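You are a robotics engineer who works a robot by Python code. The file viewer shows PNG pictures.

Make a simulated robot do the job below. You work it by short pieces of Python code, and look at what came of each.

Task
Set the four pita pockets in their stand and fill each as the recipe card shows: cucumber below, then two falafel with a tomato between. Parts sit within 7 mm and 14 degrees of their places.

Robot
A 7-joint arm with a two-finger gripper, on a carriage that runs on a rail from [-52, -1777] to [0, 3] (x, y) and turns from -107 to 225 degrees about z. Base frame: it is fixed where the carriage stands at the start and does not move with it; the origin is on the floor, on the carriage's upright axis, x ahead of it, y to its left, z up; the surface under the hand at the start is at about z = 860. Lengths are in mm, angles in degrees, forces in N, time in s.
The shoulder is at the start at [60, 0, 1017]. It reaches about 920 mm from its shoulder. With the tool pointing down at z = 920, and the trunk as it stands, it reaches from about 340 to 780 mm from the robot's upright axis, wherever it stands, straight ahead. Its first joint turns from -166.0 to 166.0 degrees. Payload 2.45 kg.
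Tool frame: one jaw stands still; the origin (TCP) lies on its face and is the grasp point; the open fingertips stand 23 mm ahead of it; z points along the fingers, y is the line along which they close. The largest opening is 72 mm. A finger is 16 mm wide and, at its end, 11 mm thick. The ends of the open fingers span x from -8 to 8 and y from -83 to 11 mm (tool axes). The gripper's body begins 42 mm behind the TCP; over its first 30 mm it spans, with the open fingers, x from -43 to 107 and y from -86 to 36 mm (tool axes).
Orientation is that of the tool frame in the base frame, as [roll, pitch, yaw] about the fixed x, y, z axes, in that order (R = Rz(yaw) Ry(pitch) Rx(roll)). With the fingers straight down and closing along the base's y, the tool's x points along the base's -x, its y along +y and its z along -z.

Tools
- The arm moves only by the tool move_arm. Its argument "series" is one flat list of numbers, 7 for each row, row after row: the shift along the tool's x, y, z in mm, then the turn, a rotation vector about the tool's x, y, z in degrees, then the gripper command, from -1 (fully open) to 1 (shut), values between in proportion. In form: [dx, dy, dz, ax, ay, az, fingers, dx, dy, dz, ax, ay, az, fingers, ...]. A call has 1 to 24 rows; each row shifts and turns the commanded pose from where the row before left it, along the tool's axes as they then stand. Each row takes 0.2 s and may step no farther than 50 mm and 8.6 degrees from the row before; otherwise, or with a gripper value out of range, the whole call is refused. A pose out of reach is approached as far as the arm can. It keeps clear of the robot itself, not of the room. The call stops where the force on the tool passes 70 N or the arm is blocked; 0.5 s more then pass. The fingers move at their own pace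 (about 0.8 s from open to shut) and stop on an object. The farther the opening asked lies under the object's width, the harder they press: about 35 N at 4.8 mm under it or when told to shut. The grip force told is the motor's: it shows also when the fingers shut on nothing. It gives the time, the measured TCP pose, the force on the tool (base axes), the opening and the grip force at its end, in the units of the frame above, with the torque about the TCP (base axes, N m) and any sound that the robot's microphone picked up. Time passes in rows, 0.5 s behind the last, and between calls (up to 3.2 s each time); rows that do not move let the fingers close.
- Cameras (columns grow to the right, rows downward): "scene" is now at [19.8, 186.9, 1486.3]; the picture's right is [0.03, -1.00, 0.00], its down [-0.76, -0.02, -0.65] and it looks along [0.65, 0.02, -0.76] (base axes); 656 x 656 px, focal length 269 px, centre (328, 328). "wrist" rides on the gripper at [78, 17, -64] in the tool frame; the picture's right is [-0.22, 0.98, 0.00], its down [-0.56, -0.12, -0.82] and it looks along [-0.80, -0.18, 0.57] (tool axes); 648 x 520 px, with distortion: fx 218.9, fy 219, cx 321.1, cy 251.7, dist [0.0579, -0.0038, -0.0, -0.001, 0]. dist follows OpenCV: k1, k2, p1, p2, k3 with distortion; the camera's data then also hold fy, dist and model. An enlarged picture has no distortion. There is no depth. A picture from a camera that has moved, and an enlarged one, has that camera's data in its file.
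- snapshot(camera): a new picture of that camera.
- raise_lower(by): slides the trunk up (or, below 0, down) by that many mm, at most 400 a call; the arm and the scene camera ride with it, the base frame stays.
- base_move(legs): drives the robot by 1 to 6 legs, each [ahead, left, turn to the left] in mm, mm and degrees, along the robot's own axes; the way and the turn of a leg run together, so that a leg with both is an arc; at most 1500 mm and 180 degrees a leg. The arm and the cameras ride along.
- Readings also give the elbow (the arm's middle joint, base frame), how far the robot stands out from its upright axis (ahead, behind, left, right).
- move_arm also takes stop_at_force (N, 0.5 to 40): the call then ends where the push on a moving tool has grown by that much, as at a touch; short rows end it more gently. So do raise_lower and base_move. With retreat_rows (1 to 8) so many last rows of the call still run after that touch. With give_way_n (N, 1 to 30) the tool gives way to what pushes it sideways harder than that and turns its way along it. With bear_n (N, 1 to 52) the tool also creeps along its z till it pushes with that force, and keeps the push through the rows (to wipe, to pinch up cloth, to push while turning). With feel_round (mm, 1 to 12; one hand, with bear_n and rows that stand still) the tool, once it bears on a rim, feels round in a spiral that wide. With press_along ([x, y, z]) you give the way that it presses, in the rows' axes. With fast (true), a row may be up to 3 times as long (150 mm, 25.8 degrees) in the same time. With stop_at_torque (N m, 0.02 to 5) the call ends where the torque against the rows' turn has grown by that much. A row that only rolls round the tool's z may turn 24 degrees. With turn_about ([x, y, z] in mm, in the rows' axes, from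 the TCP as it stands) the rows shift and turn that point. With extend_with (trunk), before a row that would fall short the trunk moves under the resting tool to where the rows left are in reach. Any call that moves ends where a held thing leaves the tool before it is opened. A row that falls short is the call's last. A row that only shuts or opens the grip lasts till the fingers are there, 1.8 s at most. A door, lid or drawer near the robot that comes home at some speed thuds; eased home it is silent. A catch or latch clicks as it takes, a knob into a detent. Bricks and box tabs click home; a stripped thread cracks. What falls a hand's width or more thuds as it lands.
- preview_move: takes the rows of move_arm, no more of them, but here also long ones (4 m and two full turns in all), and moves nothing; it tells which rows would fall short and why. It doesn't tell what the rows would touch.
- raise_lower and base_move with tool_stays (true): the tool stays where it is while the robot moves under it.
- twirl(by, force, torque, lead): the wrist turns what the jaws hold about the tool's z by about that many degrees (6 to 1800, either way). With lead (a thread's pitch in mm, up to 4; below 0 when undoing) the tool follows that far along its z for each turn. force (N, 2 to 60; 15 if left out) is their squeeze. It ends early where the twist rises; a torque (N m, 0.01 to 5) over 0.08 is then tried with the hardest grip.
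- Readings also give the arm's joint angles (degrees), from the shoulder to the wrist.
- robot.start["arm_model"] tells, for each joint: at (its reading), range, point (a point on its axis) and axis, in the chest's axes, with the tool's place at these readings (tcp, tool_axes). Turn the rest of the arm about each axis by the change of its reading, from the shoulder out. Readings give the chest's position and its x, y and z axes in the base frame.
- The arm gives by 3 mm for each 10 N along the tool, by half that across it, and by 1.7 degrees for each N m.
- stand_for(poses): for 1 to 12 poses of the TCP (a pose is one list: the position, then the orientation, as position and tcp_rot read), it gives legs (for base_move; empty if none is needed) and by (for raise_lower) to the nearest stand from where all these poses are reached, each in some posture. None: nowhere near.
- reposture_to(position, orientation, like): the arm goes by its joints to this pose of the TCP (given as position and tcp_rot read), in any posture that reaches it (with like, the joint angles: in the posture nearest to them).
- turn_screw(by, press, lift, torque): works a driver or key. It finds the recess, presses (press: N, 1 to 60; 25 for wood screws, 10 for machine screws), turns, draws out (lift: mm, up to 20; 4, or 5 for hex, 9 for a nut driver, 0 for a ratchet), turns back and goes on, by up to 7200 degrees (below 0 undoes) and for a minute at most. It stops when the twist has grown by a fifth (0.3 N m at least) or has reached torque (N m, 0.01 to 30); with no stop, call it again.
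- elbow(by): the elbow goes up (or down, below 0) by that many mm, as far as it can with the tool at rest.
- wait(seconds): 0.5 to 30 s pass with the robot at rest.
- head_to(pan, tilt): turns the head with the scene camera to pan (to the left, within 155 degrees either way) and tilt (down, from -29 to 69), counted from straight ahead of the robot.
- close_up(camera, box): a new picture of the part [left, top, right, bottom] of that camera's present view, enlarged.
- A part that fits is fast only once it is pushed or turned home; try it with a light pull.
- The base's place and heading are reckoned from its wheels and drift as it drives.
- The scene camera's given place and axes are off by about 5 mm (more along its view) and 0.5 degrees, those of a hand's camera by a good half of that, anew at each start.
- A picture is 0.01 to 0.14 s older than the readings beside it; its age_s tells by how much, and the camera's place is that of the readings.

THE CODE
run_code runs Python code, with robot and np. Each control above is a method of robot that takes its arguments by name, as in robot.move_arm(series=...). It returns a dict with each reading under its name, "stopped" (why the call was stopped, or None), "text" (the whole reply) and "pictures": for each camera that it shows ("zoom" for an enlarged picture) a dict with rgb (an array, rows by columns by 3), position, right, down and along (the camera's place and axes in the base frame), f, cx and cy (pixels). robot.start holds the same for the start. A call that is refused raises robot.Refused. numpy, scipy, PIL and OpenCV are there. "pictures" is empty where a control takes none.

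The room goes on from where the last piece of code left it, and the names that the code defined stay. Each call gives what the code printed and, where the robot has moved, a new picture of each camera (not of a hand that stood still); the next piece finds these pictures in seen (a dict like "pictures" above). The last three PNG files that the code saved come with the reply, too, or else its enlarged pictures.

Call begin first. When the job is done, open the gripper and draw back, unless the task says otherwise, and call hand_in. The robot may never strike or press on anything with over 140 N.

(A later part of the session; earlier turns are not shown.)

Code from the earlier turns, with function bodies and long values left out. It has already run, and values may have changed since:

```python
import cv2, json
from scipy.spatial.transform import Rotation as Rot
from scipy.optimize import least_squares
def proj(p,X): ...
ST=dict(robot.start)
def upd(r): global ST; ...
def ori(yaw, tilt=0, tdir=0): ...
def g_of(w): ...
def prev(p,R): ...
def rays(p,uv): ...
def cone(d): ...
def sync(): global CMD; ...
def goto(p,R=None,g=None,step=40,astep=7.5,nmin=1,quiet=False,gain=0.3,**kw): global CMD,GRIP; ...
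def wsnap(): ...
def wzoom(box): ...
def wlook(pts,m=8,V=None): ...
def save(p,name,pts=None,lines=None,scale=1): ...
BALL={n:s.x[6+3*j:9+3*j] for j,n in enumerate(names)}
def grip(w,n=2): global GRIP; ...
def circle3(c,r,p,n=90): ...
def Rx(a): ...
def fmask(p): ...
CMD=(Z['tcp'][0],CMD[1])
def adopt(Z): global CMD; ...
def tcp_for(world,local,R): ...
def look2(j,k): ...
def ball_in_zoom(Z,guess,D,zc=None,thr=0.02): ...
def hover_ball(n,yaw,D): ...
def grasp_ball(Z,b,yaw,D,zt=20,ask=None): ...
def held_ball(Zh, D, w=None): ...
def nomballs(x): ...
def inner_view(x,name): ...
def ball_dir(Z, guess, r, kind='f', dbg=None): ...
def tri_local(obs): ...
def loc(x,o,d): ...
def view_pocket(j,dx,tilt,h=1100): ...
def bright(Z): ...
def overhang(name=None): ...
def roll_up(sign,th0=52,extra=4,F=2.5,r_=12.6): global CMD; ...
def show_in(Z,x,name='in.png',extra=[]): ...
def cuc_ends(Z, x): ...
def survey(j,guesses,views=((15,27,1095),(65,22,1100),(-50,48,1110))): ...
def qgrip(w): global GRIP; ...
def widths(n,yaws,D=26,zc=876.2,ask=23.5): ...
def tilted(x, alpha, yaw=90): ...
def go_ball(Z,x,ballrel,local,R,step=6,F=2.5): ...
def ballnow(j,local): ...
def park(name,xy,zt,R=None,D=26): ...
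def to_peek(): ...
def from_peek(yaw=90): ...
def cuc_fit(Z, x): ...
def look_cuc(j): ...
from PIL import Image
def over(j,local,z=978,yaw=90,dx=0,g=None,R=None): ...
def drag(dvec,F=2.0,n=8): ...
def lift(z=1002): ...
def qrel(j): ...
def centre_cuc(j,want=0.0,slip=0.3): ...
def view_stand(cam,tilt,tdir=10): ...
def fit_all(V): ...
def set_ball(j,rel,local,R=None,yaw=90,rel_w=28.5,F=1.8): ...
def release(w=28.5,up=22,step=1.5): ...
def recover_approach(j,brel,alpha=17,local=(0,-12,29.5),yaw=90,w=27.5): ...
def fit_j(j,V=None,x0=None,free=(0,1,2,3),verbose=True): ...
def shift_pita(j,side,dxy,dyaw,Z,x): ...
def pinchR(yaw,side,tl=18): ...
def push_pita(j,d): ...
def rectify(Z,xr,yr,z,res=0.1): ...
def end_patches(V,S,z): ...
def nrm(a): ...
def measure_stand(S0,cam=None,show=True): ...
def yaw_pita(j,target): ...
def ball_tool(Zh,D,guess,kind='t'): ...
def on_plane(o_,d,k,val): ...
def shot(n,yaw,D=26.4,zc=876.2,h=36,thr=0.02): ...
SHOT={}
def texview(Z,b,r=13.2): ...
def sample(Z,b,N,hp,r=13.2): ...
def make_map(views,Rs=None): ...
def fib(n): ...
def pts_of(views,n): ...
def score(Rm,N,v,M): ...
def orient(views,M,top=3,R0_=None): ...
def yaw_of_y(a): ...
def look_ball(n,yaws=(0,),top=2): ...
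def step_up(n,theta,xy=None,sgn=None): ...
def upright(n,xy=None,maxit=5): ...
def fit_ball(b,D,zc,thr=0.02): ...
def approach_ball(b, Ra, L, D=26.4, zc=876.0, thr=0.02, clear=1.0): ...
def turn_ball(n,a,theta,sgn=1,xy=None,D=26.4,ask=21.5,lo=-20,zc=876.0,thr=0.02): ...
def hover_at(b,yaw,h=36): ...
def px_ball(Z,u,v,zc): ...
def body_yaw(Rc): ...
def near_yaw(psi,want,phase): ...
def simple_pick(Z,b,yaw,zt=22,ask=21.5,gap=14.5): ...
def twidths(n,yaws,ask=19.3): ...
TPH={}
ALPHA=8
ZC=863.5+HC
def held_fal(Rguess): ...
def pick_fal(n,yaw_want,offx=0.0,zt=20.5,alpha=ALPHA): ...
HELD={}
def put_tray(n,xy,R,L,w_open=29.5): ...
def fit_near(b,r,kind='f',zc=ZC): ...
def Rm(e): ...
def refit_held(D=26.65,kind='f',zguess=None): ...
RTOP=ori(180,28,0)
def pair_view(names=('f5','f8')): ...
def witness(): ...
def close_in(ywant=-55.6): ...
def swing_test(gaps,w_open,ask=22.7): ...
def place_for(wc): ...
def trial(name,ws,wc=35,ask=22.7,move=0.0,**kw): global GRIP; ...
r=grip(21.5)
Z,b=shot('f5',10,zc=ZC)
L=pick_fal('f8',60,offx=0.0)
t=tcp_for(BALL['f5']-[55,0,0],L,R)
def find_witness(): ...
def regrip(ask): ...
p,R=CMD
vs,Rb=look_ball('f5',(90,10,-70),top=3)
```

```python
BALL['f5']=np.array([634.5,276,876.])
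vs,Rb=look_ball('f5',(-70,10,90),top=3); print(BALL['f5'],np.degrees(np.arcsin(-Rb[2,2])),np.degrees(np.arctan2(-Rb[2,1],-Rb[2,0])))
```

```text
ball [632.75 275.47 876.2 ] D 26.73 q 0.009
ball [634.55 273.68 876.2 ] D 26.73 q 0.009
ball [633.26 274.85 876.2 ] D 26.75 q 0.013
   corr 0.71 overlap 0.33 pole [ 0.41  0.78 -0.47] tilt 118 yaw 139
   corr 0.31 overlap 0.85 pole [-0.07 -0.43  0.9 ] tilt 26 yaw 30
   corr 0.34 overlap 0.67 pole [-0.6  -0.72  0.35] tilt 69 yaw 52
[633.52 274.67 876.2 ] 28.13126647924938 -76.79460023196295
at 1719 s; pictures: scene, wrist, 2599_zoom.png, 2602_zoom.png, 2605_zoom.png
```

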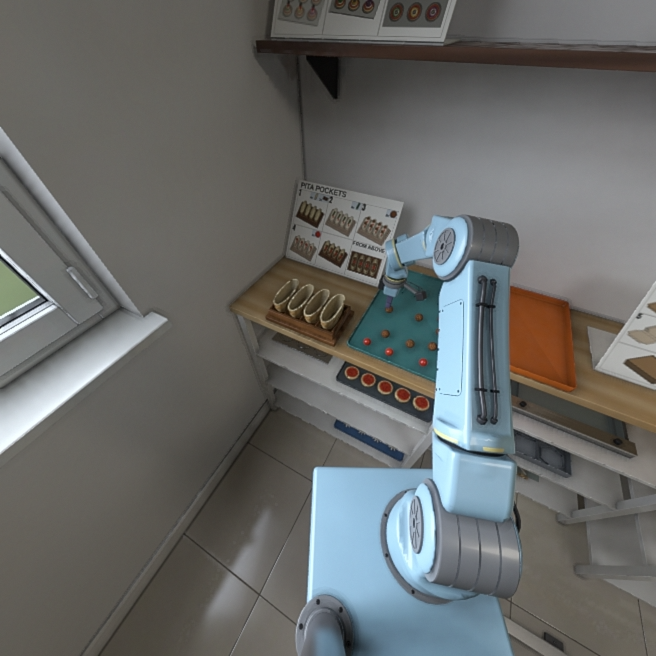

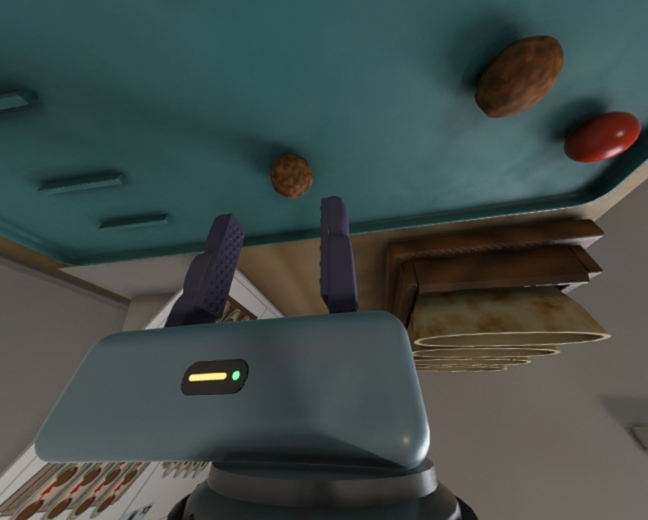

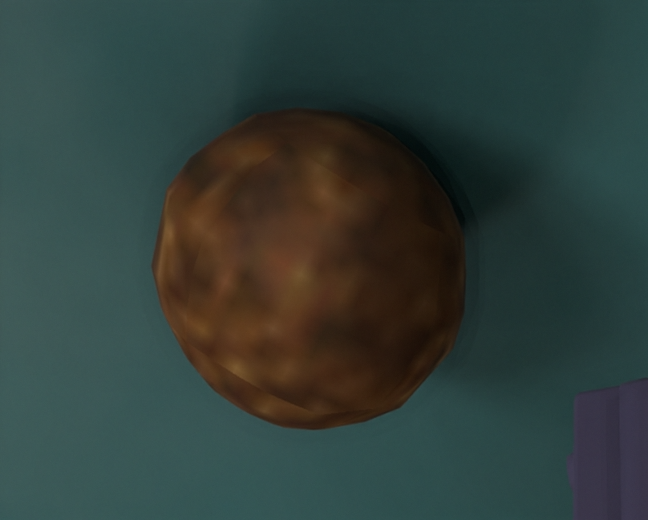

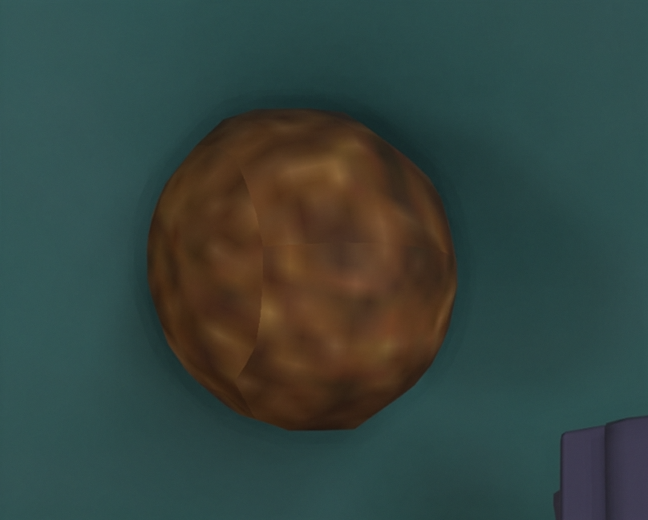

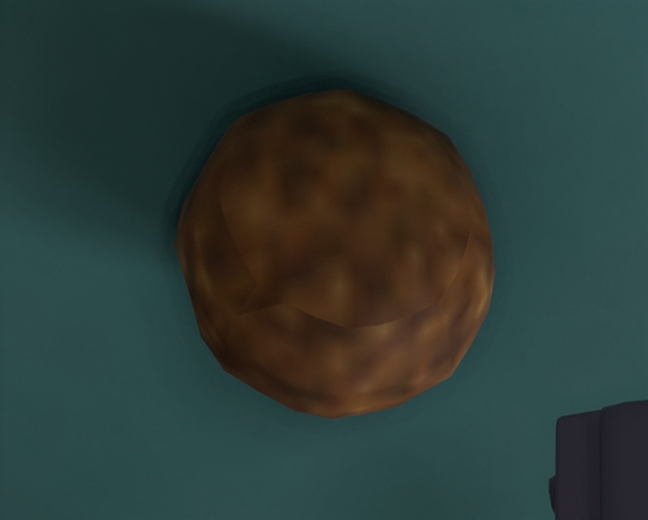

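```python
MAP=make_map(SHOT['f2']+vs,[np.eye(3)]*len(SHOT['f2'])+[Rb]*len(vs))
import io,contextlib
def quietly(f,*a,keep=(),**k):
    s=io.StringIO()
    try:
        with contextlib.redirect_stdout(s): r=f(*a,**k)
    except Exception:
        print(s.getvalue()); raise
    for l in s.getvalue().split('\n'):
        if any(x in l for x in tuple(keep)+('!!',)): print(l)
    return r
quietly(upright,'f5',xy=[615,250],keep=('==','corr','facet'))
```

```text
== f5 lat 28 turn 28
   corr 0.91 overlap 1.00 pole [ 0.47  0.88 -0.02] tilt 91 yaw 139
   corr 0.34 overlap 1.00 pole [-0.65 -0.49  0.58] tilt 55 yaw 21
f5 down facet in body frame [ 0.22 -0.97  0.02] lat 1.2 az -77.1
== f5 lat 1 turn 26
   corr 0.88 overlap 1.00 pole [0.42 0.8  0.43] tilt 65 yaw 139
f5 down facet in body frame [ 0.2  -0.88 -0.43] lat -25.4 az -77.3
== f5 lat -25 turn 28
   corr 0.86 overlap 1.00 pole [0.29 0.52 0.8 ] tilt 37 yaw 139
f5 down facet in body frame [ 0.12 -0.58 -0.8 ] lat -53.5 az -78.0
== f5 lat -53 turn 35
   corr 0.82 overlap 0.99 pole [ 0.   -0.02  1.  ] tilt 1 yaw 138
   corr 0.39 overlap 0.92 pole [ 0.19 -0.07  0.98] tilt 11 yaw -41
f5 down facet in body frame [-0.01  0.01 -1.  ] lat -89.0 az 146.0
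at 1800 s; pictures: scene, wrist, 2694_zoom.png, 2707_zoom.png, 2710_zoom.png
```

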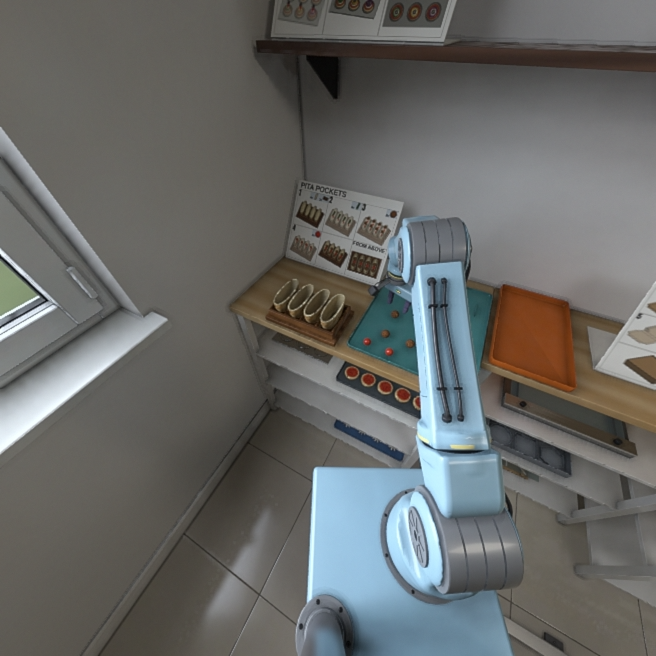

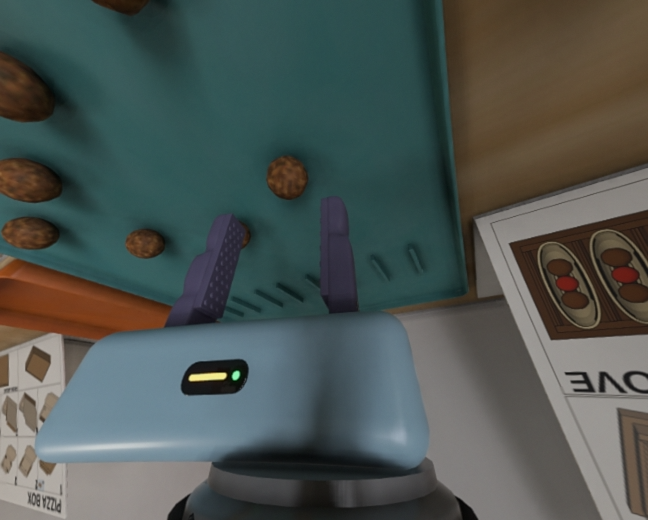

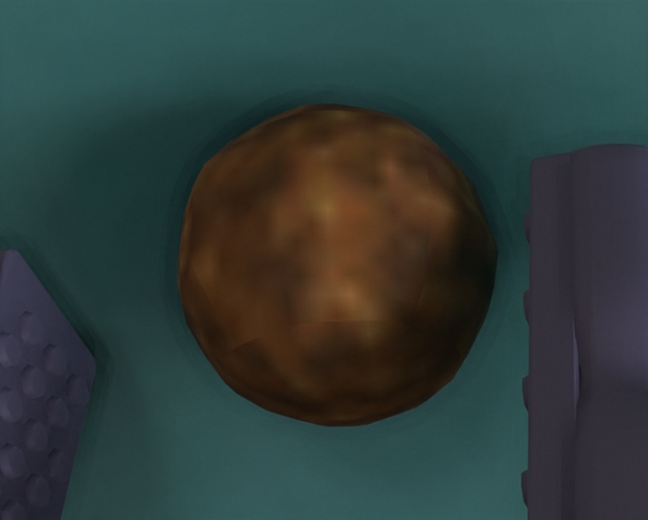

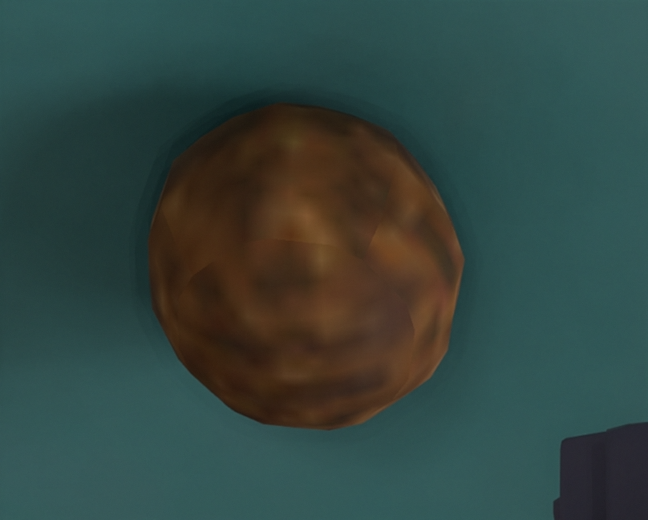

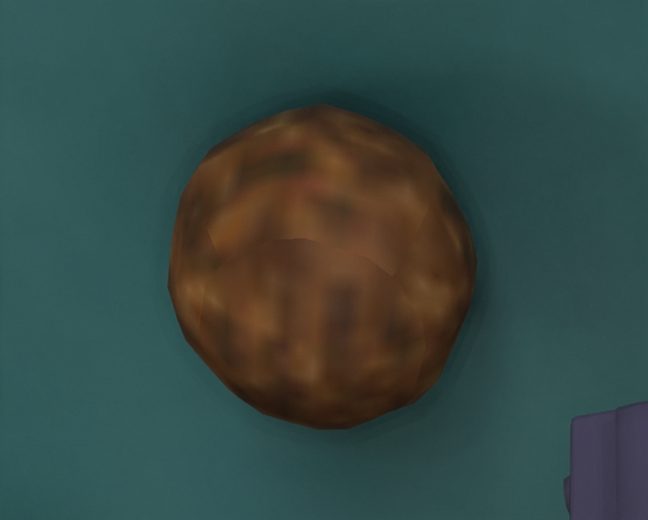

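```python
_texview0=texview
def texview(Z,b,r=13.2):
    a=np.log(Z['rgb'].astype(np.float32)[...,0]+8); o=np.array(Z['position']); s=Z['f']/np.linalg.norm(b-o)
    m=np.zeros(a.shape,np.uint8); cv2.fillPoly(m,[proj(Z,circle3(b,r-0.7,Z)).astype(np.int32)],1)
    if 'mask' in Z: m=m*Z['mask']
    m=m.astype(np.float32); g=lambda x,sg: cv2.GaussianBlur(x*m,(0,0),sg*s)/(cv2.GaussianBlur(m,(0,0),sg*s)+1e-4)
    return (g(a,0.4)-g(a,1.8))*m
def masked(Z,b):
    p,Rt_=Z['tcp']; u0=proj(Z,b-Rt_[:,1]*9.5)[0,0]; u1=proj(Z,b+Rt_[:,1]*7.5)[0,0]
    m=np.zeros(Z['rgb'].shape[:2],np.uint8); m[:,int(max(u0,0)):int(u1)]=1; return dict(Z,mask=m)
def held_fit(D,guess,kind='f'):
    # outline of the held ball, leaving out the stretches next to the fingers
    Zh=wzoom([255,150,345,245]); p,Rt_=Zh['tcp']
    a=cv2.GaussianBlur(Zh['rgb'].astype(np.float32),(0,0),1.2)
    m=((a[...,0]-a[...,1])/(a.sum(2)+10)>(0.02 if kind=='f' else 0.12))&(a[...,0]>a[...,2]*1.1)
    m=cv2.morphologyEx(m.astype(np.uint8),cv2.MORPH_OPEN,np.ones((7,7)))
    n,lab,st,c=cv2.connectedComponentsWithStats(m); uv=proj(Zh,p+Rt_@np.array(guess,float))[0]
    i=1+np.argmin(np.linalg.norm(c[1:]-uv,axis=1)+1e4*(st[1:,4]<5000))
    cs,_=cv2.findContours((lab==i).astype(np.uint8),cv2.RETR_EXTERNAL,cv2.CHAIN_APPROX_NONE); C=max(cs,key=len)[:,0]
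    far=cv2.dilate(fmask(Zh),np.ones((9,9)))[C[:,1],C[:,0]]==0
    d,am,q=cone(rays(Zh,C[far])); o_=Rt_.T@(np.array(Zh['position'])-p); d=Rt_.T@d
    return Zh,o_,d,o_+d*(D/2/np.sin(am)),q
def pick_fal(n,yaw_want,offx=0.0,zt=20.5,alpha=ALPHA,hw=12.8,ask=22.7):
    p,Rc_=CMD
    if p[1]>380:
        goto([p[0],p[1],1005],Rc_,step=25,gain=0.15,quiet=True); goto([530,340,1010],Rc_,gain=0.15,quiet=True)
    Z,b=shot(n,yaw_want,zc=ZC); c,f,Rb=orient([(Z,b)],MAP,top=1); assert c>0.55 and Rb[2,2]>0.99
    yaw=near_yaw(body_yaw(Rb),yaw_want,-9.5); R=ori(yaw)@Rx(-alpha); L=np.array([offx,-hw,zt])
    b,t=approach_ball(b,R,L,zc=ZC,clear=1.5)
    for it in range(3):
        Z,o_,d,X,q=held_fit(26.65,L); p,Rt_=Z['tcp']; b2=on_plane(p+Rt_@o_,Rt_@d,2,ZC); pre=(Rt_.T@(b2-p)+X)/2; e=pre-L+[0,0.4,0]
        print('pre',pre,'size',X,'q %.2f'%q)
        if abs(e[1])<0.5 and abs(e[2])<0.9 and abs(e[0])<1.2 or it==2: break
        goto(CMD[0]+R@e,R,step=1,gain=0,stop_at_force=2.5,quiet=True)
    r=grip(ask); assert r['grasp_force']>5; w=r['width']
    p,_=CMD; goto(p+[0,0,14],R,step=5,gain=0.1,quiet=True); w=(w+ST['width'])/2
    Zh,o_,d,X,q=held_fit(26.65,L); p,Rt_=Zh['tcp']; zs=[X[2],pre[2]]
    Lh=on_plane(o_,d,2,np.mean(zs) if q<0.05 else pre[2])
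    c,f,Rh=orient([(masked(Zh,p+Rt_@Lh),p+Rt_@Lh)],MAP,top=0,R0_=Rb); B=Rt_.T@Rh
    lean=np.degrees(np.arcsin([Rh[:,2]@ori(yaw)[:,0],Rh[:,2]@ori(yaw)[:,1]])); cy=near_yaw(body_yaw(Rh),yaw,-9.5)-yaw
    print('HELD',n,'w',round(w,1),'gf',ST['grasp_force'],'L',Lh,'z est',np.round(zs,1),'q %.2f corr %.2f'%(q,c),'lean x,y',lean.round(1),'corner off %.1f'%cy)
    HELD.update(n=n,L=Lh,o=o_,d=d,w=w,lean=lean,cy=cy,alpha=alpha); save(bright(Zh),'h.png',lines=[circle3(p+Rt_@Lh,13.3,Zh)])
    goto(CMD[0]+[0,0,25],R,step=12,gain=0.1,quiet=True); return Lh
L=quietly(pick_fal,'f5',-70,offx=-2,keep=('pre','HELD')); quietly(put_tray,'f5',[595,250],ori(-90)@Rx(-ALPHA),L)
L=quietly(pick_fal,'f8',90,offx=2,zt=26,alpha=-15,hw=12.45,ask=22.2,keep=('pre','HELD'))
```

```text
pre [ -1.65 -14.31  21.13] size [ -1.64 -14.31  21.12] q 0.01
pre [ -1.64 -13.63  19.86] size [ -1.53 -13.59  19.75] q 0.01
HELD f5 w 25.1 gf 18.5 L [ -1.71 -12.83  19.79] z est [19.7 19.9] q 0.01 corr 0.66 lean x,y [ 0.5 -1.2] corner off 1.2
ball [521.98 250.94 875.9 ] D 26.89 q 0.012
   corr 0.68 overlap 1.00 pole [0.01 0.   1.  ] tilt 1 yaw -81
at [490.  252.1 922.6] err [-0.26 -0.93  3.44] aerr [0.1  0.3  0.07] F [0.1, 0.5, 0.3] w 43.0 gf 0.1 stop None J [ -46  118 -122  117   46  158  174]
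ball [522.25 251.41 875.9 ] D 26.87 q 0.011
at [490.  252.1 922.6] err [-6.67 -1.38 22.5 ] aerr [0.1  0.3  0.07] F [-0.4, -1.1, -0.3] w 43.0 gf 0.1 stop None J [ -46  118 -122  117   46  158  174]
  !! out of reach, approached as far as the arm can: row 1 (row 1: joint 2, 7 at its end (1 is at the shoulder); short by 7.0 mm and 1.0 degrees)
ball [522.29 251.26 875.9 ] D 26.85 q 0.011
at [492.5 253.4 919.9] err [-9.6   0.08 22.5 ] aerr [0.4  0.5  0.07] F [0.0, -0.9, -0.7] w 43.0 gf 0.1 stop None J [ -45  118 -122  117   46  158  174]
  !! out of reach, approached as far as the arm can: row 4 (row 4: joint 2, 7 at its end (1 is at the shoulder); short by 4.0 mm and 1.0 degrees)
pre [  1.99 -16.57  48.6 ] size [  1.65 -16.72  49.08] q 0.01
at [494.1 251.1 917. ] err [-7.85 -2.28 17.97] aerr [0.3  1.   0.58] F [-0.6, -0.1, 0.3] w 43.0 gf 0.0 stop None J [ -45  118 -121  116   46  158  173]
  !! out of reach, approached as far as the arm can: row 6 (row 6: joint 2, 7 at its end (1 is at the shoulder); short by 3.0 mm and 1.0 degrees)
pre [ -0.2  -17.03  46.39] size [  0.02 -16.93  46.09] q 0.01
at [494.2 250.6 914.4] err [-9.22 -2.67 16.01] aerr [0.7  1.1  0.48] F [-0.1, 0.4, 0.3] w 43.0 gf 0.1 stop None J [ -45  118 -121  116   46  158  173]
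  !! out of reach, approached as far as the arm can: row 5 (row 5: joint 2, 7 at its end (1 is at the shoulder); short by 3.0 mm and 1.0 degrees)
pre [ -0.34 -16.18  44.05] size [ -0.3  -16.16  44.  ] q 0.01
grip ask 22.2 -> 22.0 gf 0.1 F [0.8, 0.7, -0.1] None

Traceback (most recent call last):
  File "code178", line 45, in <module>
    L=quietly(pick_fal,'f8',90,offx=2,zt=26,alpha=-15,hw=12.45,ask=22.2,keep=('pre','HELD'))
  File "code177", line 6, in quietly
    with contextlib.redirect_stdout(s): r=f(*a,**k)
                                          ~^^^^^^^^
  File "code178", line 35, in pick_fal
    r=grip(ask); assert r['grasp_force']>5; w=r['width']
                        ^^^^^^^^^^^^^^^^^^
AssertionError
at 1832 s; pictures: scene, wrist, h.png
```

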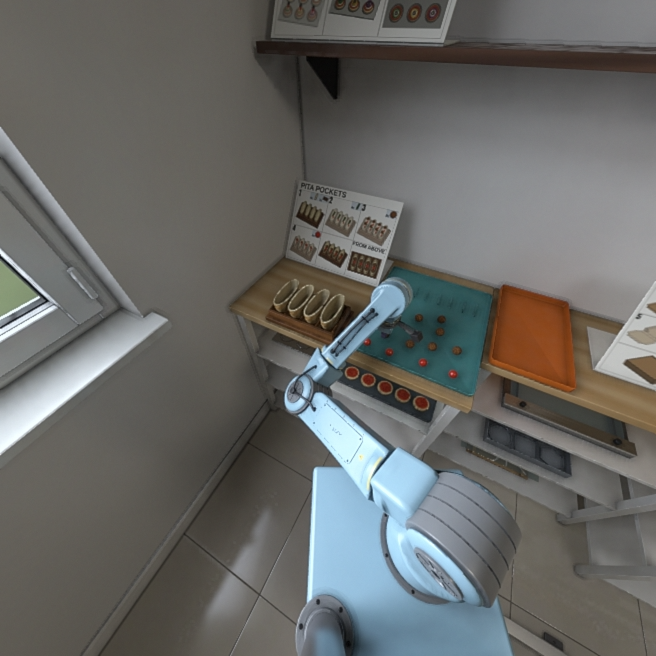

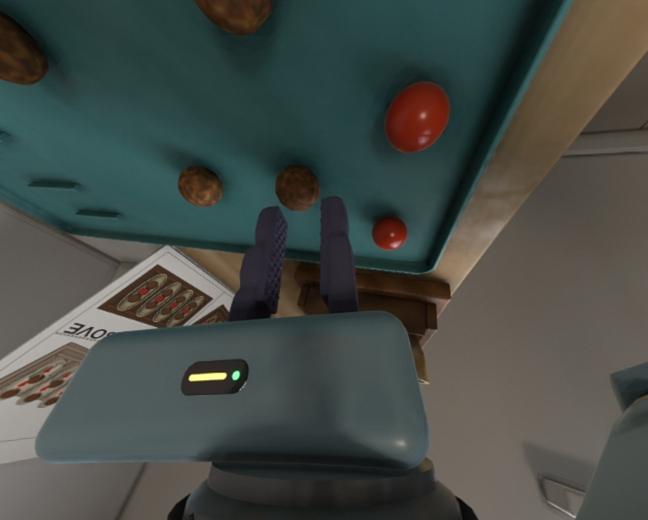

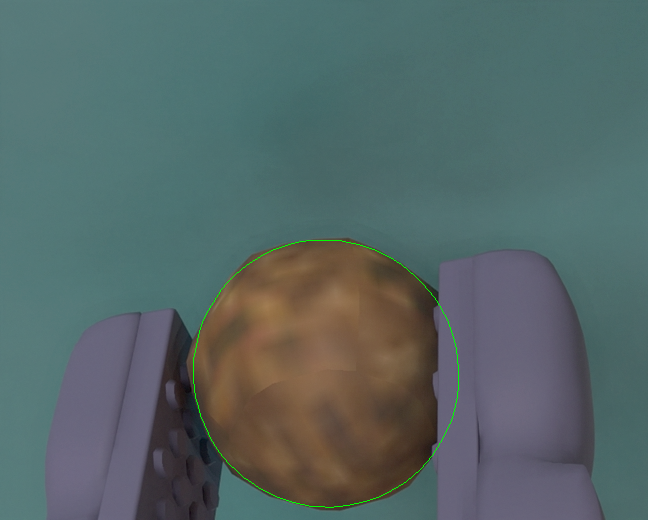

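```python
print(ST['text'])
am=robot.start['arm_model']; print(json.dumps(am)[:1800])
r=robot.close_up(camera='scene',box=[250,260,450,460]); Image.fromarray(r['pictures']['zoom']['rgb']).save('sc.png')
```

```text
time: 1831.5
position: [494.6, 250.9, 914.4]
tcp_rot: [-166.1, 0.7, -89.7]
wrist_force: [0.8, 0.7, -0.1]
mean force: [0.0, 0.03, -0.23]
moment: [0.0, 0.03, -0.01]
width: 22.0
grasp_force: 0.1
joint angles: [-44.8, 118.2, -121.1, 116.2, 46.4, 158.3, 172.9]
elbow: [211.0, 359.4, 902.0]
joints allow a turn about the tool's z of: [0.0, -360.0]
trunk travel left (down, up): [-556.0, 34.0]
robot x, y, heading: [1.9, -0.7, 24.8]
stands out: [623.0, 1002.0, 319.0, 1830.0]
chest position: [-1.3, 0.3, 1073.0]
chest axes: [[0.9061, 0.423, 0.0], [-0.423, 0.9061, 0.0], [0.0, 0.0, 1.0]]
head pan, tilt: [1.6, 49.4]
{"at": [17.24, 7.85, 18.69, 109.41, -23.6, 74.43, -18.25], "range": [[-164.0, 164.0], [-84.0, 118.0], [-147.0, 147.0], [2.0, 147.0], [-164.0, 164.0], [-164.0, 164.0], [-172.0, 172.0]], "point": [[60.0, 0.0, -168.4], [60.0, 0.0, 0.0], [75.9, -4.9, 120.6], [150.9, -15.3, 397.1], [260.6, -12.3, 384.4], [457.1, -3.5, 285.0], [457.1, -3.5, 215.0]], "axis": [[0.0, 0.0, -1.0], [0.2963, 0.9551, 0.0], [0.1304, -0.0404, 0.9906], [-0.0225, 0.9988, 0.0437], [0.8915, 0.0399, -0.4513], [0.2712, 0.8225, -0.5], [0.0001, 0.0002, -1.0]], "slides": [false, false, false, false, false, false, false], "tcp": [457.2, -3.5, 103.4], "tool_axes": [[-1.0, -0.0001, -0.0001], [-0.0001, 1.0, 0.0002], [0.0001, 0.0002, -1.0]]}
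at 1832 s; pictures: sc.png
```

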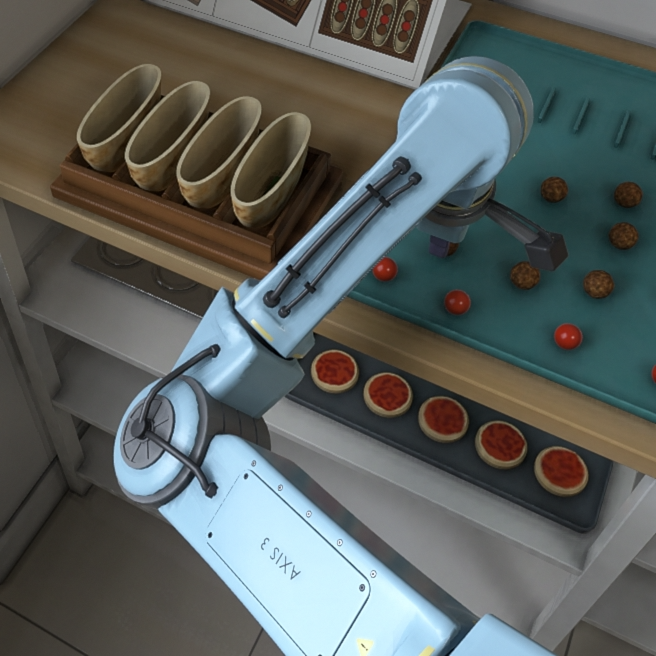

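```python
sync(); p,R=CMD
print(prev(p+[0,-10,60],R))
r=goto(p+[0,-10,60],R,step=15,gain=0,stop_at_force=10); print(r['elbow'])
r=goto([480,200,1090],ori(60),step=30,gain=0.1); print(r['elbow'])
```

```text
every row is in reach
at [495.7 240.6 975. ] err [ 1.1 -0.3  0.6] aerr [0. 0. 0.] F [-0.5, 0.5, 0.0] w 22.0 gf 0.1 stop None J [ -44  108 -121  116   41  152  171]
[221.6, 382.3, 972.3]
at [ 485.5  210.7 1055.9] err [  5.5  10.7 -34.1] aerr [-0.77 -4.18  9.06] F [0.3, 0.3, 0.7] w 22.0 gf 0.0 stop None J [ -40   94 -122  110   12  163  174]
  !! out of reach, approached as far as the arm can: row 4 (row 4: joint 6, 7 at its end (1 is at the shoulder); short by 11.0 mm and 4.0 degrees)
[252.6, 381.5, 1063.4]
at 1836 s; pictures: scene, wrist
```

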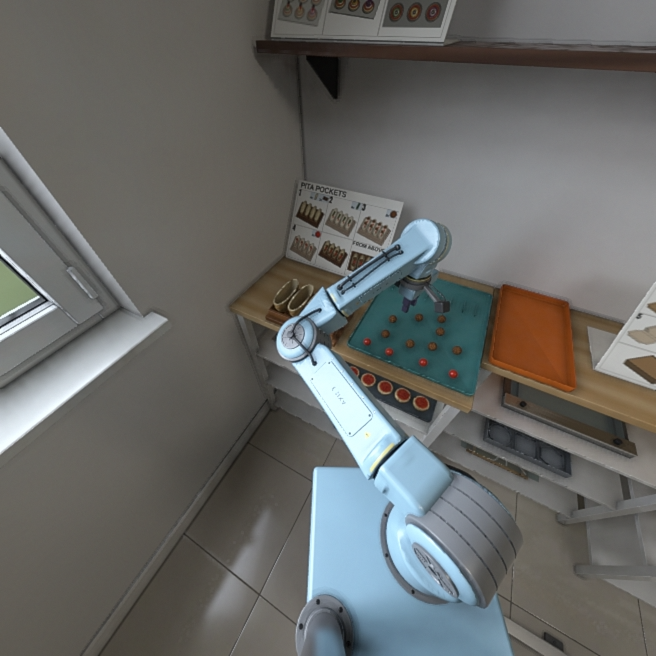

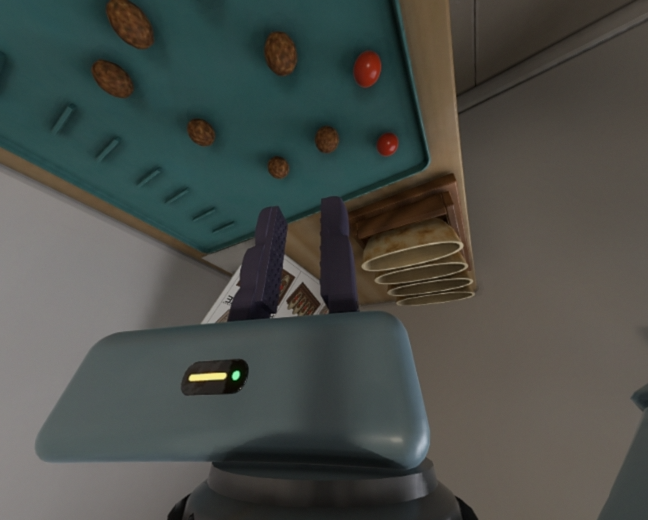

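```python
def fk(q):
    T=np.eye(4); pts=[]
    for a0,qi,pt,ax in zip(am['at'],q,am['point'],am['axis']):
        pt=np.array(pt); ax=np.array(ax)/np.linalg.norm(ax); pts.append(T[:3,:3]@pt+T[:3,3])
        Rj=Rot.from_rotvec(ax*np.radians(qi-a0)).as_matrix(); J=np.eye(4); J[:3,:3]=Rj; J[:3,3]=pt-Rj@pt; T=T@J
    C=np.array(ST['chest axes']).T; c0=np.array(ST['chest position'])
    return C@(T[:3,:3]@np.array(am['tcp'])+T[:3,3])+c0, C@T[:3,:3]@np.array(am['tool_axes']).T, np.array(pts)@C.T+c0
q0=np.array(ST['joint angles']); print(fk(q0)[0],ST['position'])
def ik(p,R,like):
    f=lambda q:(lambda o:np.r_[(o[0]-p),100*Rot.from_matrix(o[1]@R.T).as_rotvec(),0.05*(q-like)])(fk(q))
    return least_squares(f,like).x
BOX=np.array([[x,y,z] for x in (-43,107) for y in (-86,36) for z in (-42,-90)]+[[0,0,23],[0,-72,23]])
pT=np.array([500,150,1150.]); RT=ori(0); q1=ik(pT,RT,np.array([5,20,0,100,0,60,0.])); print(q1.round())
for s in np.linspace(0,1,11):
    p_,R_,pts=fk(q0+(q1-q0)*s); B_=BOX@R_.T+p_; print(round(s,1),p_.round(),'low',B_[:,2].min().round(),'xmax',B_[:,0].max().round(),'elbow',pts[3].round(),'wrist',pts[5].round())
```

```text
[ 486.3   211.3  1056.16] [485.5, 210.7, 1055.9]
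[  6.  17.  -5. 101. -19.  73.  -6.]
0.0 [ 486.  211. 1056.] low 1033.0 xmax 579.0 elbow [ 253.  382. 1065.] wrist [ 473.  213. 1237.]
0.1 [ 481.  157. 1038.] low 1004.0 xmax 581.0 elbow [ 283.  361. 1113.] wrist [ 508.  149. 1217.]
0.2 [ 468.  119. 1022.] low 980.0 xmax 606.0 elbow [ 307.  335. 1159.] wrist [ 530.   99. 1192.]
0.3 [ 454.   94. 1012.] low 974.0 xmax 616.0 elbow [ 324.  304. 1204.] wrist [ 544.   66. 1167.]
0.4 [ 443.   79. 1006.] low 971.0 xmax 601.0 elbow [ 332.  269. 1247.] wrist [ 553.   50. 1148.]
0.5 [ 438.   73. 1006.] low 963.0 xmax 582.0 elbow [ 333.  233. 1288.] wrist [ 558.   49. 1141.]
0.6 [ 441.   74. 1013.] low 985.0 xmax 575.0 elbow [ 324.  197. 1327.] wrist [ 561.   59. 1149.]
0.7 [ 452.   82. 1027.] low 1009.0 xmax 544.0 elbow [ 307.  162. 1364.] wrist [ 559.   78. 1174.]
0.8 [ 468.   97. 1053.] low 1032.0 xmax 555.0 elbow [ 281.  129. 1397.] wrist [ 551.  101. 1215.]
0.9 [ 486.  120. 1093.] low 1071.0 xmax 562.0 elbow [ 247.   99. 1426.] wrist [ 532.  125. 1269.]
1.0 [ 500.  150. 1150.] low 1127.0 xmax 543.0 elbow [ 205.   75. 1450.] wrist [ 500.  150. 1332.]
at 1836 s; pictures: none, as the robot has not moved
```

```python
r=upd(robot.reposture_to(position=list(pT),orientation=list(Rot.from_matrix(RT).as_euler('xyz',degrees=True)),like=list(q1))); sync(); print(r['text'])
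```

```text
time: 1841.0
position: [500.5, 151.1, 1150.6]
tcp_rot: [179.9, 0.1, -179.8]
wrist_force: [0.2, 0.1, -0.5]
moment: [0.0, -0.01, -0.01]
width: 22.0
grasp_force: 0.0
joint angles: [4.5, 17.4, -6.2, 100.2, -18.3, 73.3, -7.0]
elbow: [206.5, 75.9, 1448.4]
trunk travel left (down, up): [-556.0, 34.0]
robot x, y, heading: [1.9, -0.7, 24.8]
stands out: [578.0, 1002.0, 245.0, 1830.0]
chest position: [0.2, -1.3, 1072.3]
chest axes: [[0.9061, 0.423, 0.0001], [-0.423, 0.9061, 0.0], [-0.0001, 0.0, 1.0]]
head pan, tilt: [1.6, 49.4]
at 1841 s; pictures: scene, wrist
```

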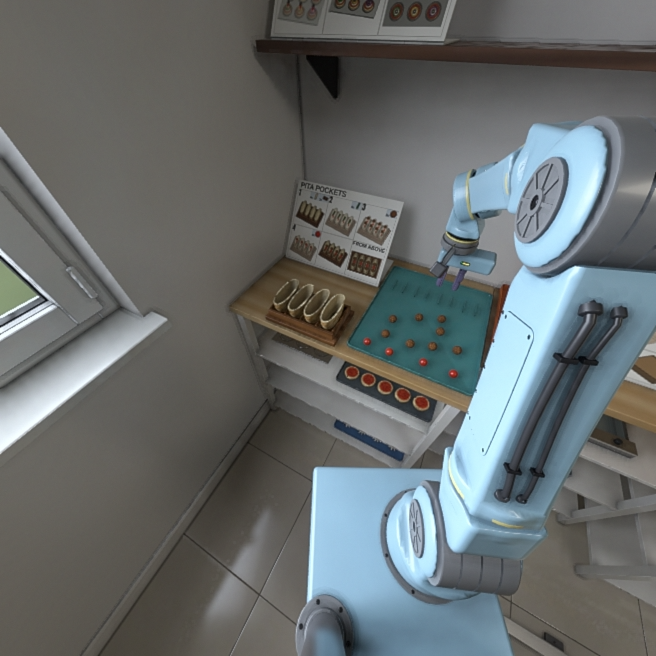

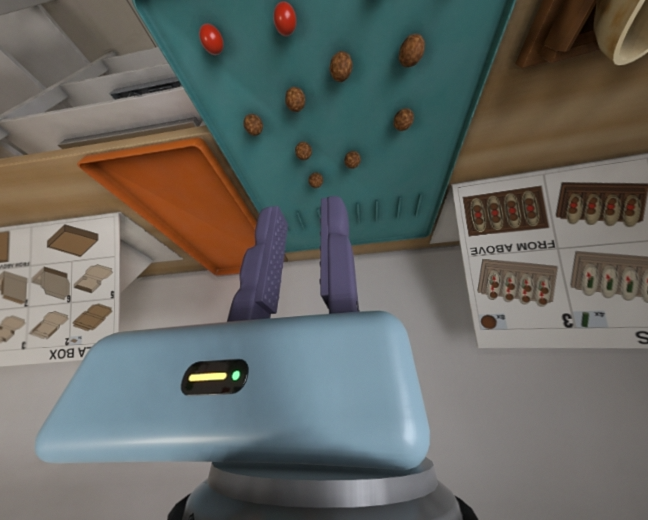

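```python
_goto0=goto
def yaw_of(R): return (np.degrees(np.arctan2(-R[0,1]-R[1,0],R[1,1]-R[0,0]))+140)%360-140
print([round(yaw_of(ori(y,10,30))) for y in (-100,0,90,180)])
def goto(p,R=None,**kw):
    if R is not None:
        y0,y1=yaw_of(CMD[1]),yaw_of(R)
        if abs(y1-y0)>140: _goto0((CMD[0]+np.array(p,float))/2*[1,1,0]+[0,0,max(CMD[0][2],p[2])],ori((y0+y1)/2),**dict(kw,quiet=True))
    r=_goto0(p,R,**kw)
    assert r['elbow'][2]>1150 and abs(r['joint angles'][6])<168,'odd posture'
    return r
goto([520,220,1000],ori(45),gain=0.15,quiet=True)
L=quietly(pick_fal,'f8',90,offx=2,zt=26,alpha=-15,hw=12.45,ask=22.2,keep=('pre','HELD')); print(ST['joint angles'])
```

```text
[-100, 0, 90, 180]
pre [  1.19 -14.45  26.66] size [  0.65 -14.67  27.27] q 0.04
pre [  0.93 -13.81  25.91] size [  1.25 -13.68  25.55] q 0.03
pre [  2.3  -13.46  25.91] size [  2.04 -13.56  26.2 ] q 0.03
HELD f8 w 24.9 gf 21.3 L [  2.65 -12.96  25.72] z est [25.5 25.9] q 0.03 corr 0.56 lean x,y [ 2.1 -1.4] corner off -2.1
[-3.9, 36.3, 1.0, 114.7, -31.7, 20.5, -40.8]
at 1854 s; pictures: scene, wrist, h.png
```

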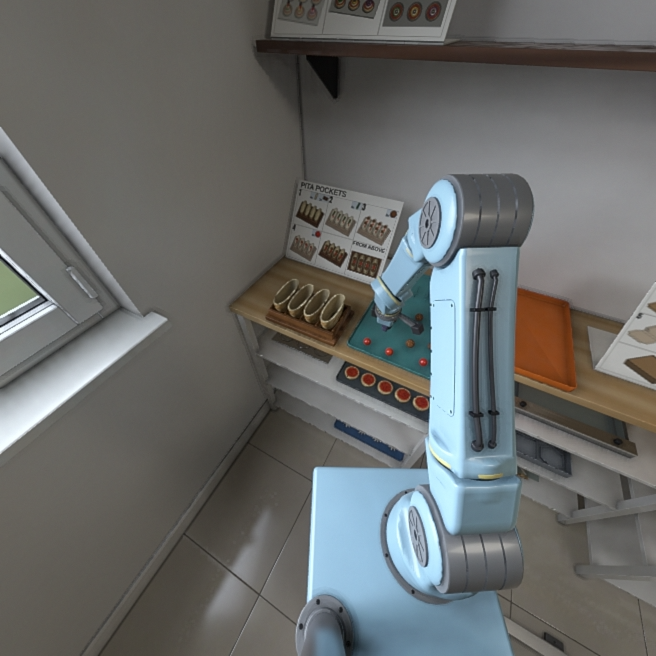

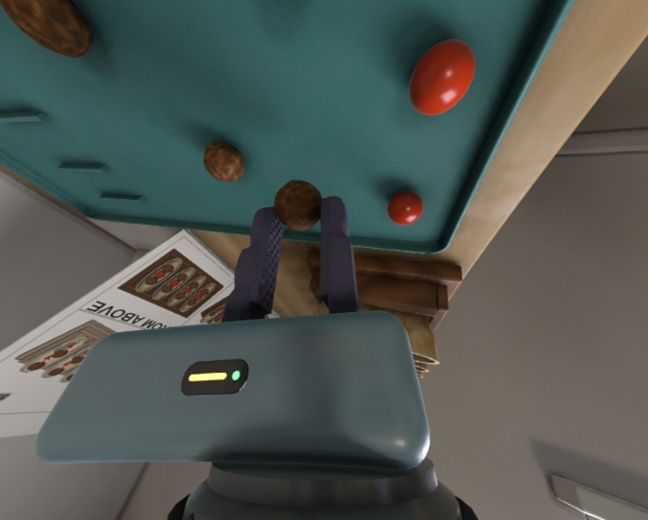

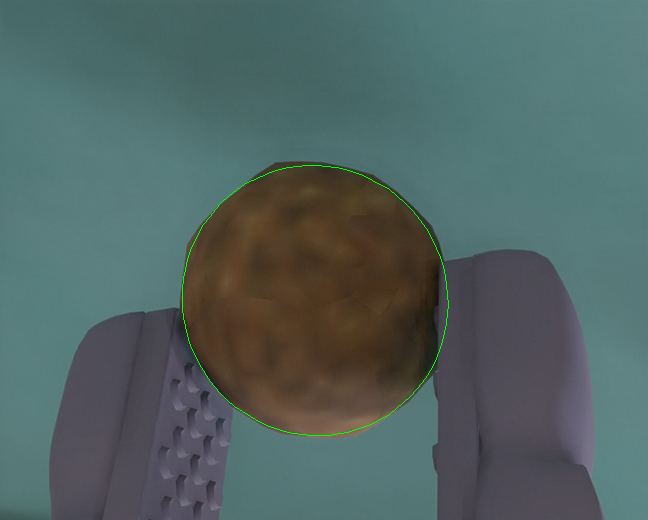

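```python
R=ori(90)@Rx(15); L=np.array([L[0],-12.6,L[2]])
t=tcp_for(BALL['f5']-[41,0,0],L,R); goto(t+[0,0,30],R,gain=0.15,quiet=True); goto(t+[0,0,6],R,step=8,gain=0.1,quiet=True,stop_at_force=3)
def rel5(L):
    Z,b,info=fit_near(BALL['f5'],13.3); Z,b,info=fit_near(b,13.3); BALL['f5']=b; q=Z['tcp'][0]+Z['tcp'][1]@L-b; print('rel',q,info); return Z,b,q
for it in range(2):
    Z,b,q=rel5(L); adopt(Z); t=tcp_for(b-[41,0,0],L,R); r=goto(t+[0,0,2.5 if it==0 else -4],R,step=1,gain=0,quiet=True,stop_at_force=1.8)
Z,b,q=rel5(L); q0=witness(); Zh,o_,d,X0,_=held_fit(26.65,L)
r=qgrip(29); q1=witness(); Zh,o_,d,X1,_=held_fit(26.65,L); print('witness moved',q1-q0,'own ball',X0,X1); save(bright(Zh),'h.png')
p,_=CMD; out=R[:,1]*[1,1,0]
goto(p+out*1.5-R[:,2]*3,R,step=1,gain=0,quiet=True); goto(p+out*1.5-R[:,2]*20+[0,0,40],R,step=10,gain=0.1,quiet=True); BALL['f8']=b-[41,0,0]
goto([530,265,1000],ori(130,15,0),gain=0.15,quiet=True)
def pair_view(names=('f5','f8')):
    c=(BALL['f5']+BALL['f8'])/2
    goto(tcp_for([c[0]-12,c[1]+8,1030],[84,18,-65],RTOP),RTOP,g=g_of(72),gain=0.15,quiet=True)
    out={}; V=wsnap(); Z=wlook(np.concatenate([circle3(BALL[n],20,V) for n in names]),2,V); Ls=[]
    for n in names:
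        r_,k,z=(13.3,'f',ZC) if n[0]=='f' else (11.5,'t',874.4)
        g=BALL[n]
        for it in range(2): o_,d,g,info=ball_dir(Z,g,r_,k); g=on_plane(o_,d,2,z)
        BALL[n]=g; out[n]=g; Ls.append(circle3(g,r_,Z)); print(n,info)
        if k=='f': orient([(Z,g)],MAP,top=1)
    print({k:v-out['f5'] for k,v in out.items()}); save(bright(Z),'pair.png',lines=Ls); return out
PV=pair_view()
```

```text
rel [-40.46   0.06   5.37] (86, np.float64(13.4), 0.12)
rel [-42.26  -0.39   3.12] (87, np.float64(13.6), 0.12)
at [533.5 252.9 897.7] err [-2.19  1.39  4.22] aerr [ 0.1 -0.1 -0.2] F [-0.3, 0.6, -0.2] w 24.9 gf 21.4 stop stopped in row 5: the force on the tool changed by as much as was asked; the commanded pose now lies on the row's line, as far along as the tool got J [ -2  43   1 110 -32  18 -41]
rel [-41.39   0.27   0.11] (84, np.float64(13.4), 0.11)
witness moved [ 0.57  0.71 -0.74] own ball [  2.57 -13.09  25.8 ] [  2.7  -13.69  26.22]
f5 (90, np.float64(13.6), 0.16)
   corr 0.75 overlap 1.00 pole [ 0.01 -0.02  1.  ] tilt 1 yaw 102
f8 (90, np.float64(13.6), 0.15)
   corr 0.71 overlap 1.00 pole [0.01 0.01 1.  ] tilt 1 yaw -82
{'f5': array([0., 0., 0.]), 'f8': array([-40.38,  -0.13,   0.  ])}
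at 1866 s; pictures: scene, wrist, h.png, pair.png
```

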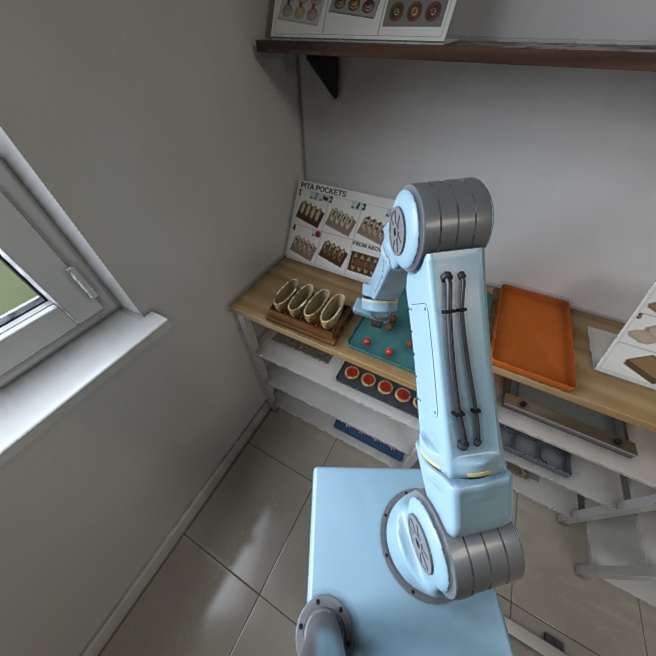

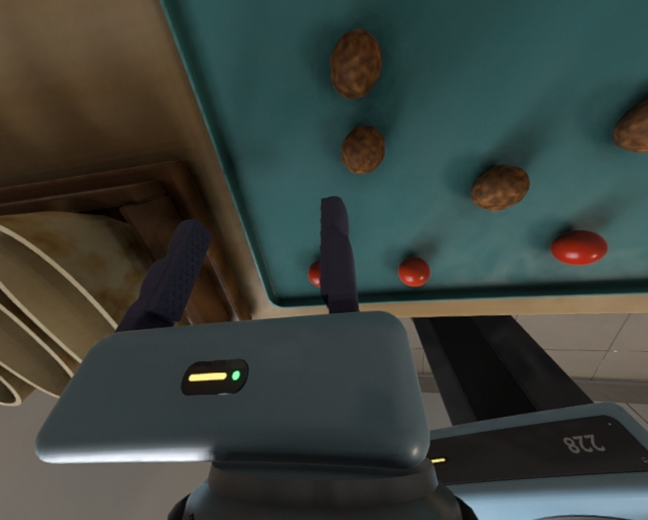

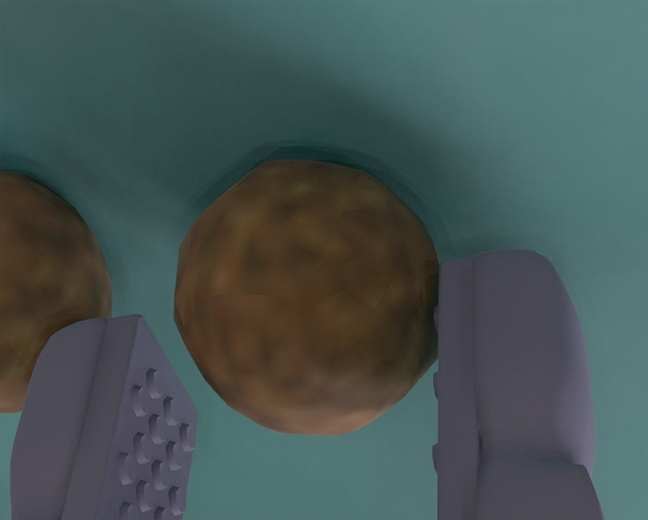

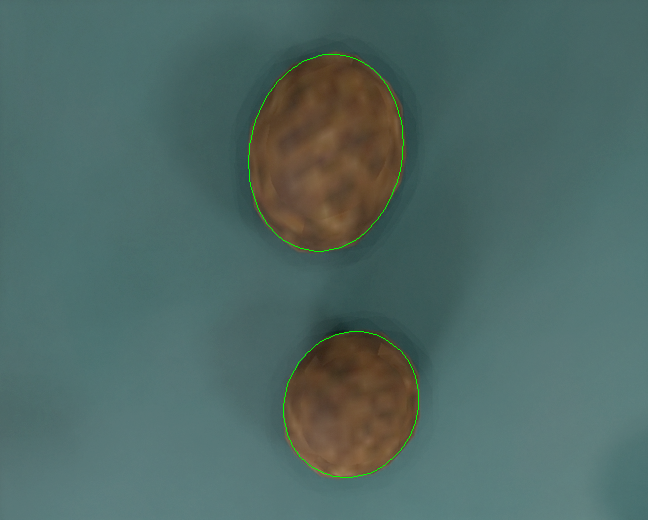

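```python
ZT=863.5+10.85
def pick_tom(n,yaw_want=90,zt=29.6,offx=0.0):
    p,Rc_=CMD
    if p[1]>380:
        goto([p[0],p[1],1005],Rc_,step=25,gain=0.15,quiet=True); goto([530,340,1010],Rc_,gain=0.15,quiet=True)
    yaw=near_yaw(TPH[n],yaw_want,0); R=ori(yaw); hw=11.05-(zt-23-2.75)*0.514; L=np.array([offx,-hw,zt])
    Z,b=shot(n,yaw,23.0,ZT,thr=0.15); BALL[n]=b
    adopt(Z); t=tcp_for(b,L,R); goto(t+R[:,1]*4+[0,0,6],R,g=g_of(34),step=8,gain=0,stop_at_force=3,quiet=True)
    for it in range(5):
        Z,o_,d,X,q=held_fit(23.0,L+[0,-2,2],'t'); p,Rt_=Z['tcp']; b2=on_plane(p+Rt_@o_,Rt_@d,2,ZT); pre=0.3*(Rt_.T@(b2-p))+0.7*X; e=pre-L+[0,0.5,0]
        print('pre',pre,'size',X,'q %.2f'%q)
        if abs(e[1])<0.45 and abs(e[2])<0.45 and abs(e[0])<1.0 or it==4: break
        if it==0: e[1]+=1.2
        goto(CMD[0]+R@e,R,step=1,gain=0,stop_at_force=2.5,quiet=True)
    r=grip(2*hw-2.2); assert r['grasp_force']>4; w=r['width']
    p,_=CMD; goto(p+[0,0,12],R,step=4,gain=0.1,quiet=True); assert ST['grasp_force']>4; w=(w+ST['width'])/2
    Zh,o_,d,X,q=held_fit(23.0,L,'t'); print('HELD',n,'w',round(w,1),'gf',ST['grasp_force'],'L',X,'q %.2f'%q); save(bright(Zh),'h.png')
    goto(CMD[0]+[0,0,25],R,step=12,gain=0.1,quiet=True); return X
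goto([500,240,990],ori(120,5,0),gain=0.15,quiet=True)
LT=quietly(pick_tom,'t2',keep=('pre','HELD'))
```

```text
ball [459.78 218.12 874.35] D 23.17 q 0.012
pre [  0.09 -12.57  35.27] size [  0.18 -12.54  35.16] q 0.01
pre [ -0.45 -10.33  30.67] size [ -0.61 -10.38  30.85] q 0.02
pre [ -0.79 -10.16  29.72] size [ -0.57 -10.09  29.47] q 0.02
pre [ 0.09 -9.78 29.8 ] size [ 0.16 -9.76 29.72] q 0.01
grip ask 15.9422 -> 17.2 gf 10.7 F [0.9, 0.5, 3.1] None
at [450.1 218.5 908.9] err [ 0.26  1.31 -6.19] aerr [-0.1  -0.02  0.32] F [-0.3, -0.2, -0.3] w 17.6 gf 0.0 stop stopped in row 3: the held thing left the tool; the commanded pose is now the measured one J [ 10  38  14 120 -27  29 -65]

Traceback (most recent call last):
  File "code185", line 20, in <module>
    LT=quietly(pick_tom,'t2',keep=('pre','HELD'))
  File "code177", line 6, in quietly
    with contextlib.redirect_stdout(s): r=f(*a,**k)
                                          ~^^^^^^^^
  File "code185", line 16, in pick_tom
    p,_=CMD; goto(p+[0,0,12],R,step=4,gain=0.1,quiet=True); assert ST['grasp_force']>4; w=(w+ST['width'])/2
                                                                   ^^^^^^^^^^^^^^^^^^^
AssertionError
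at 1877 s; pictures: scene, wrist, 2827_zoom.png, 2829_zoom.png, 2831_zoom.png
```

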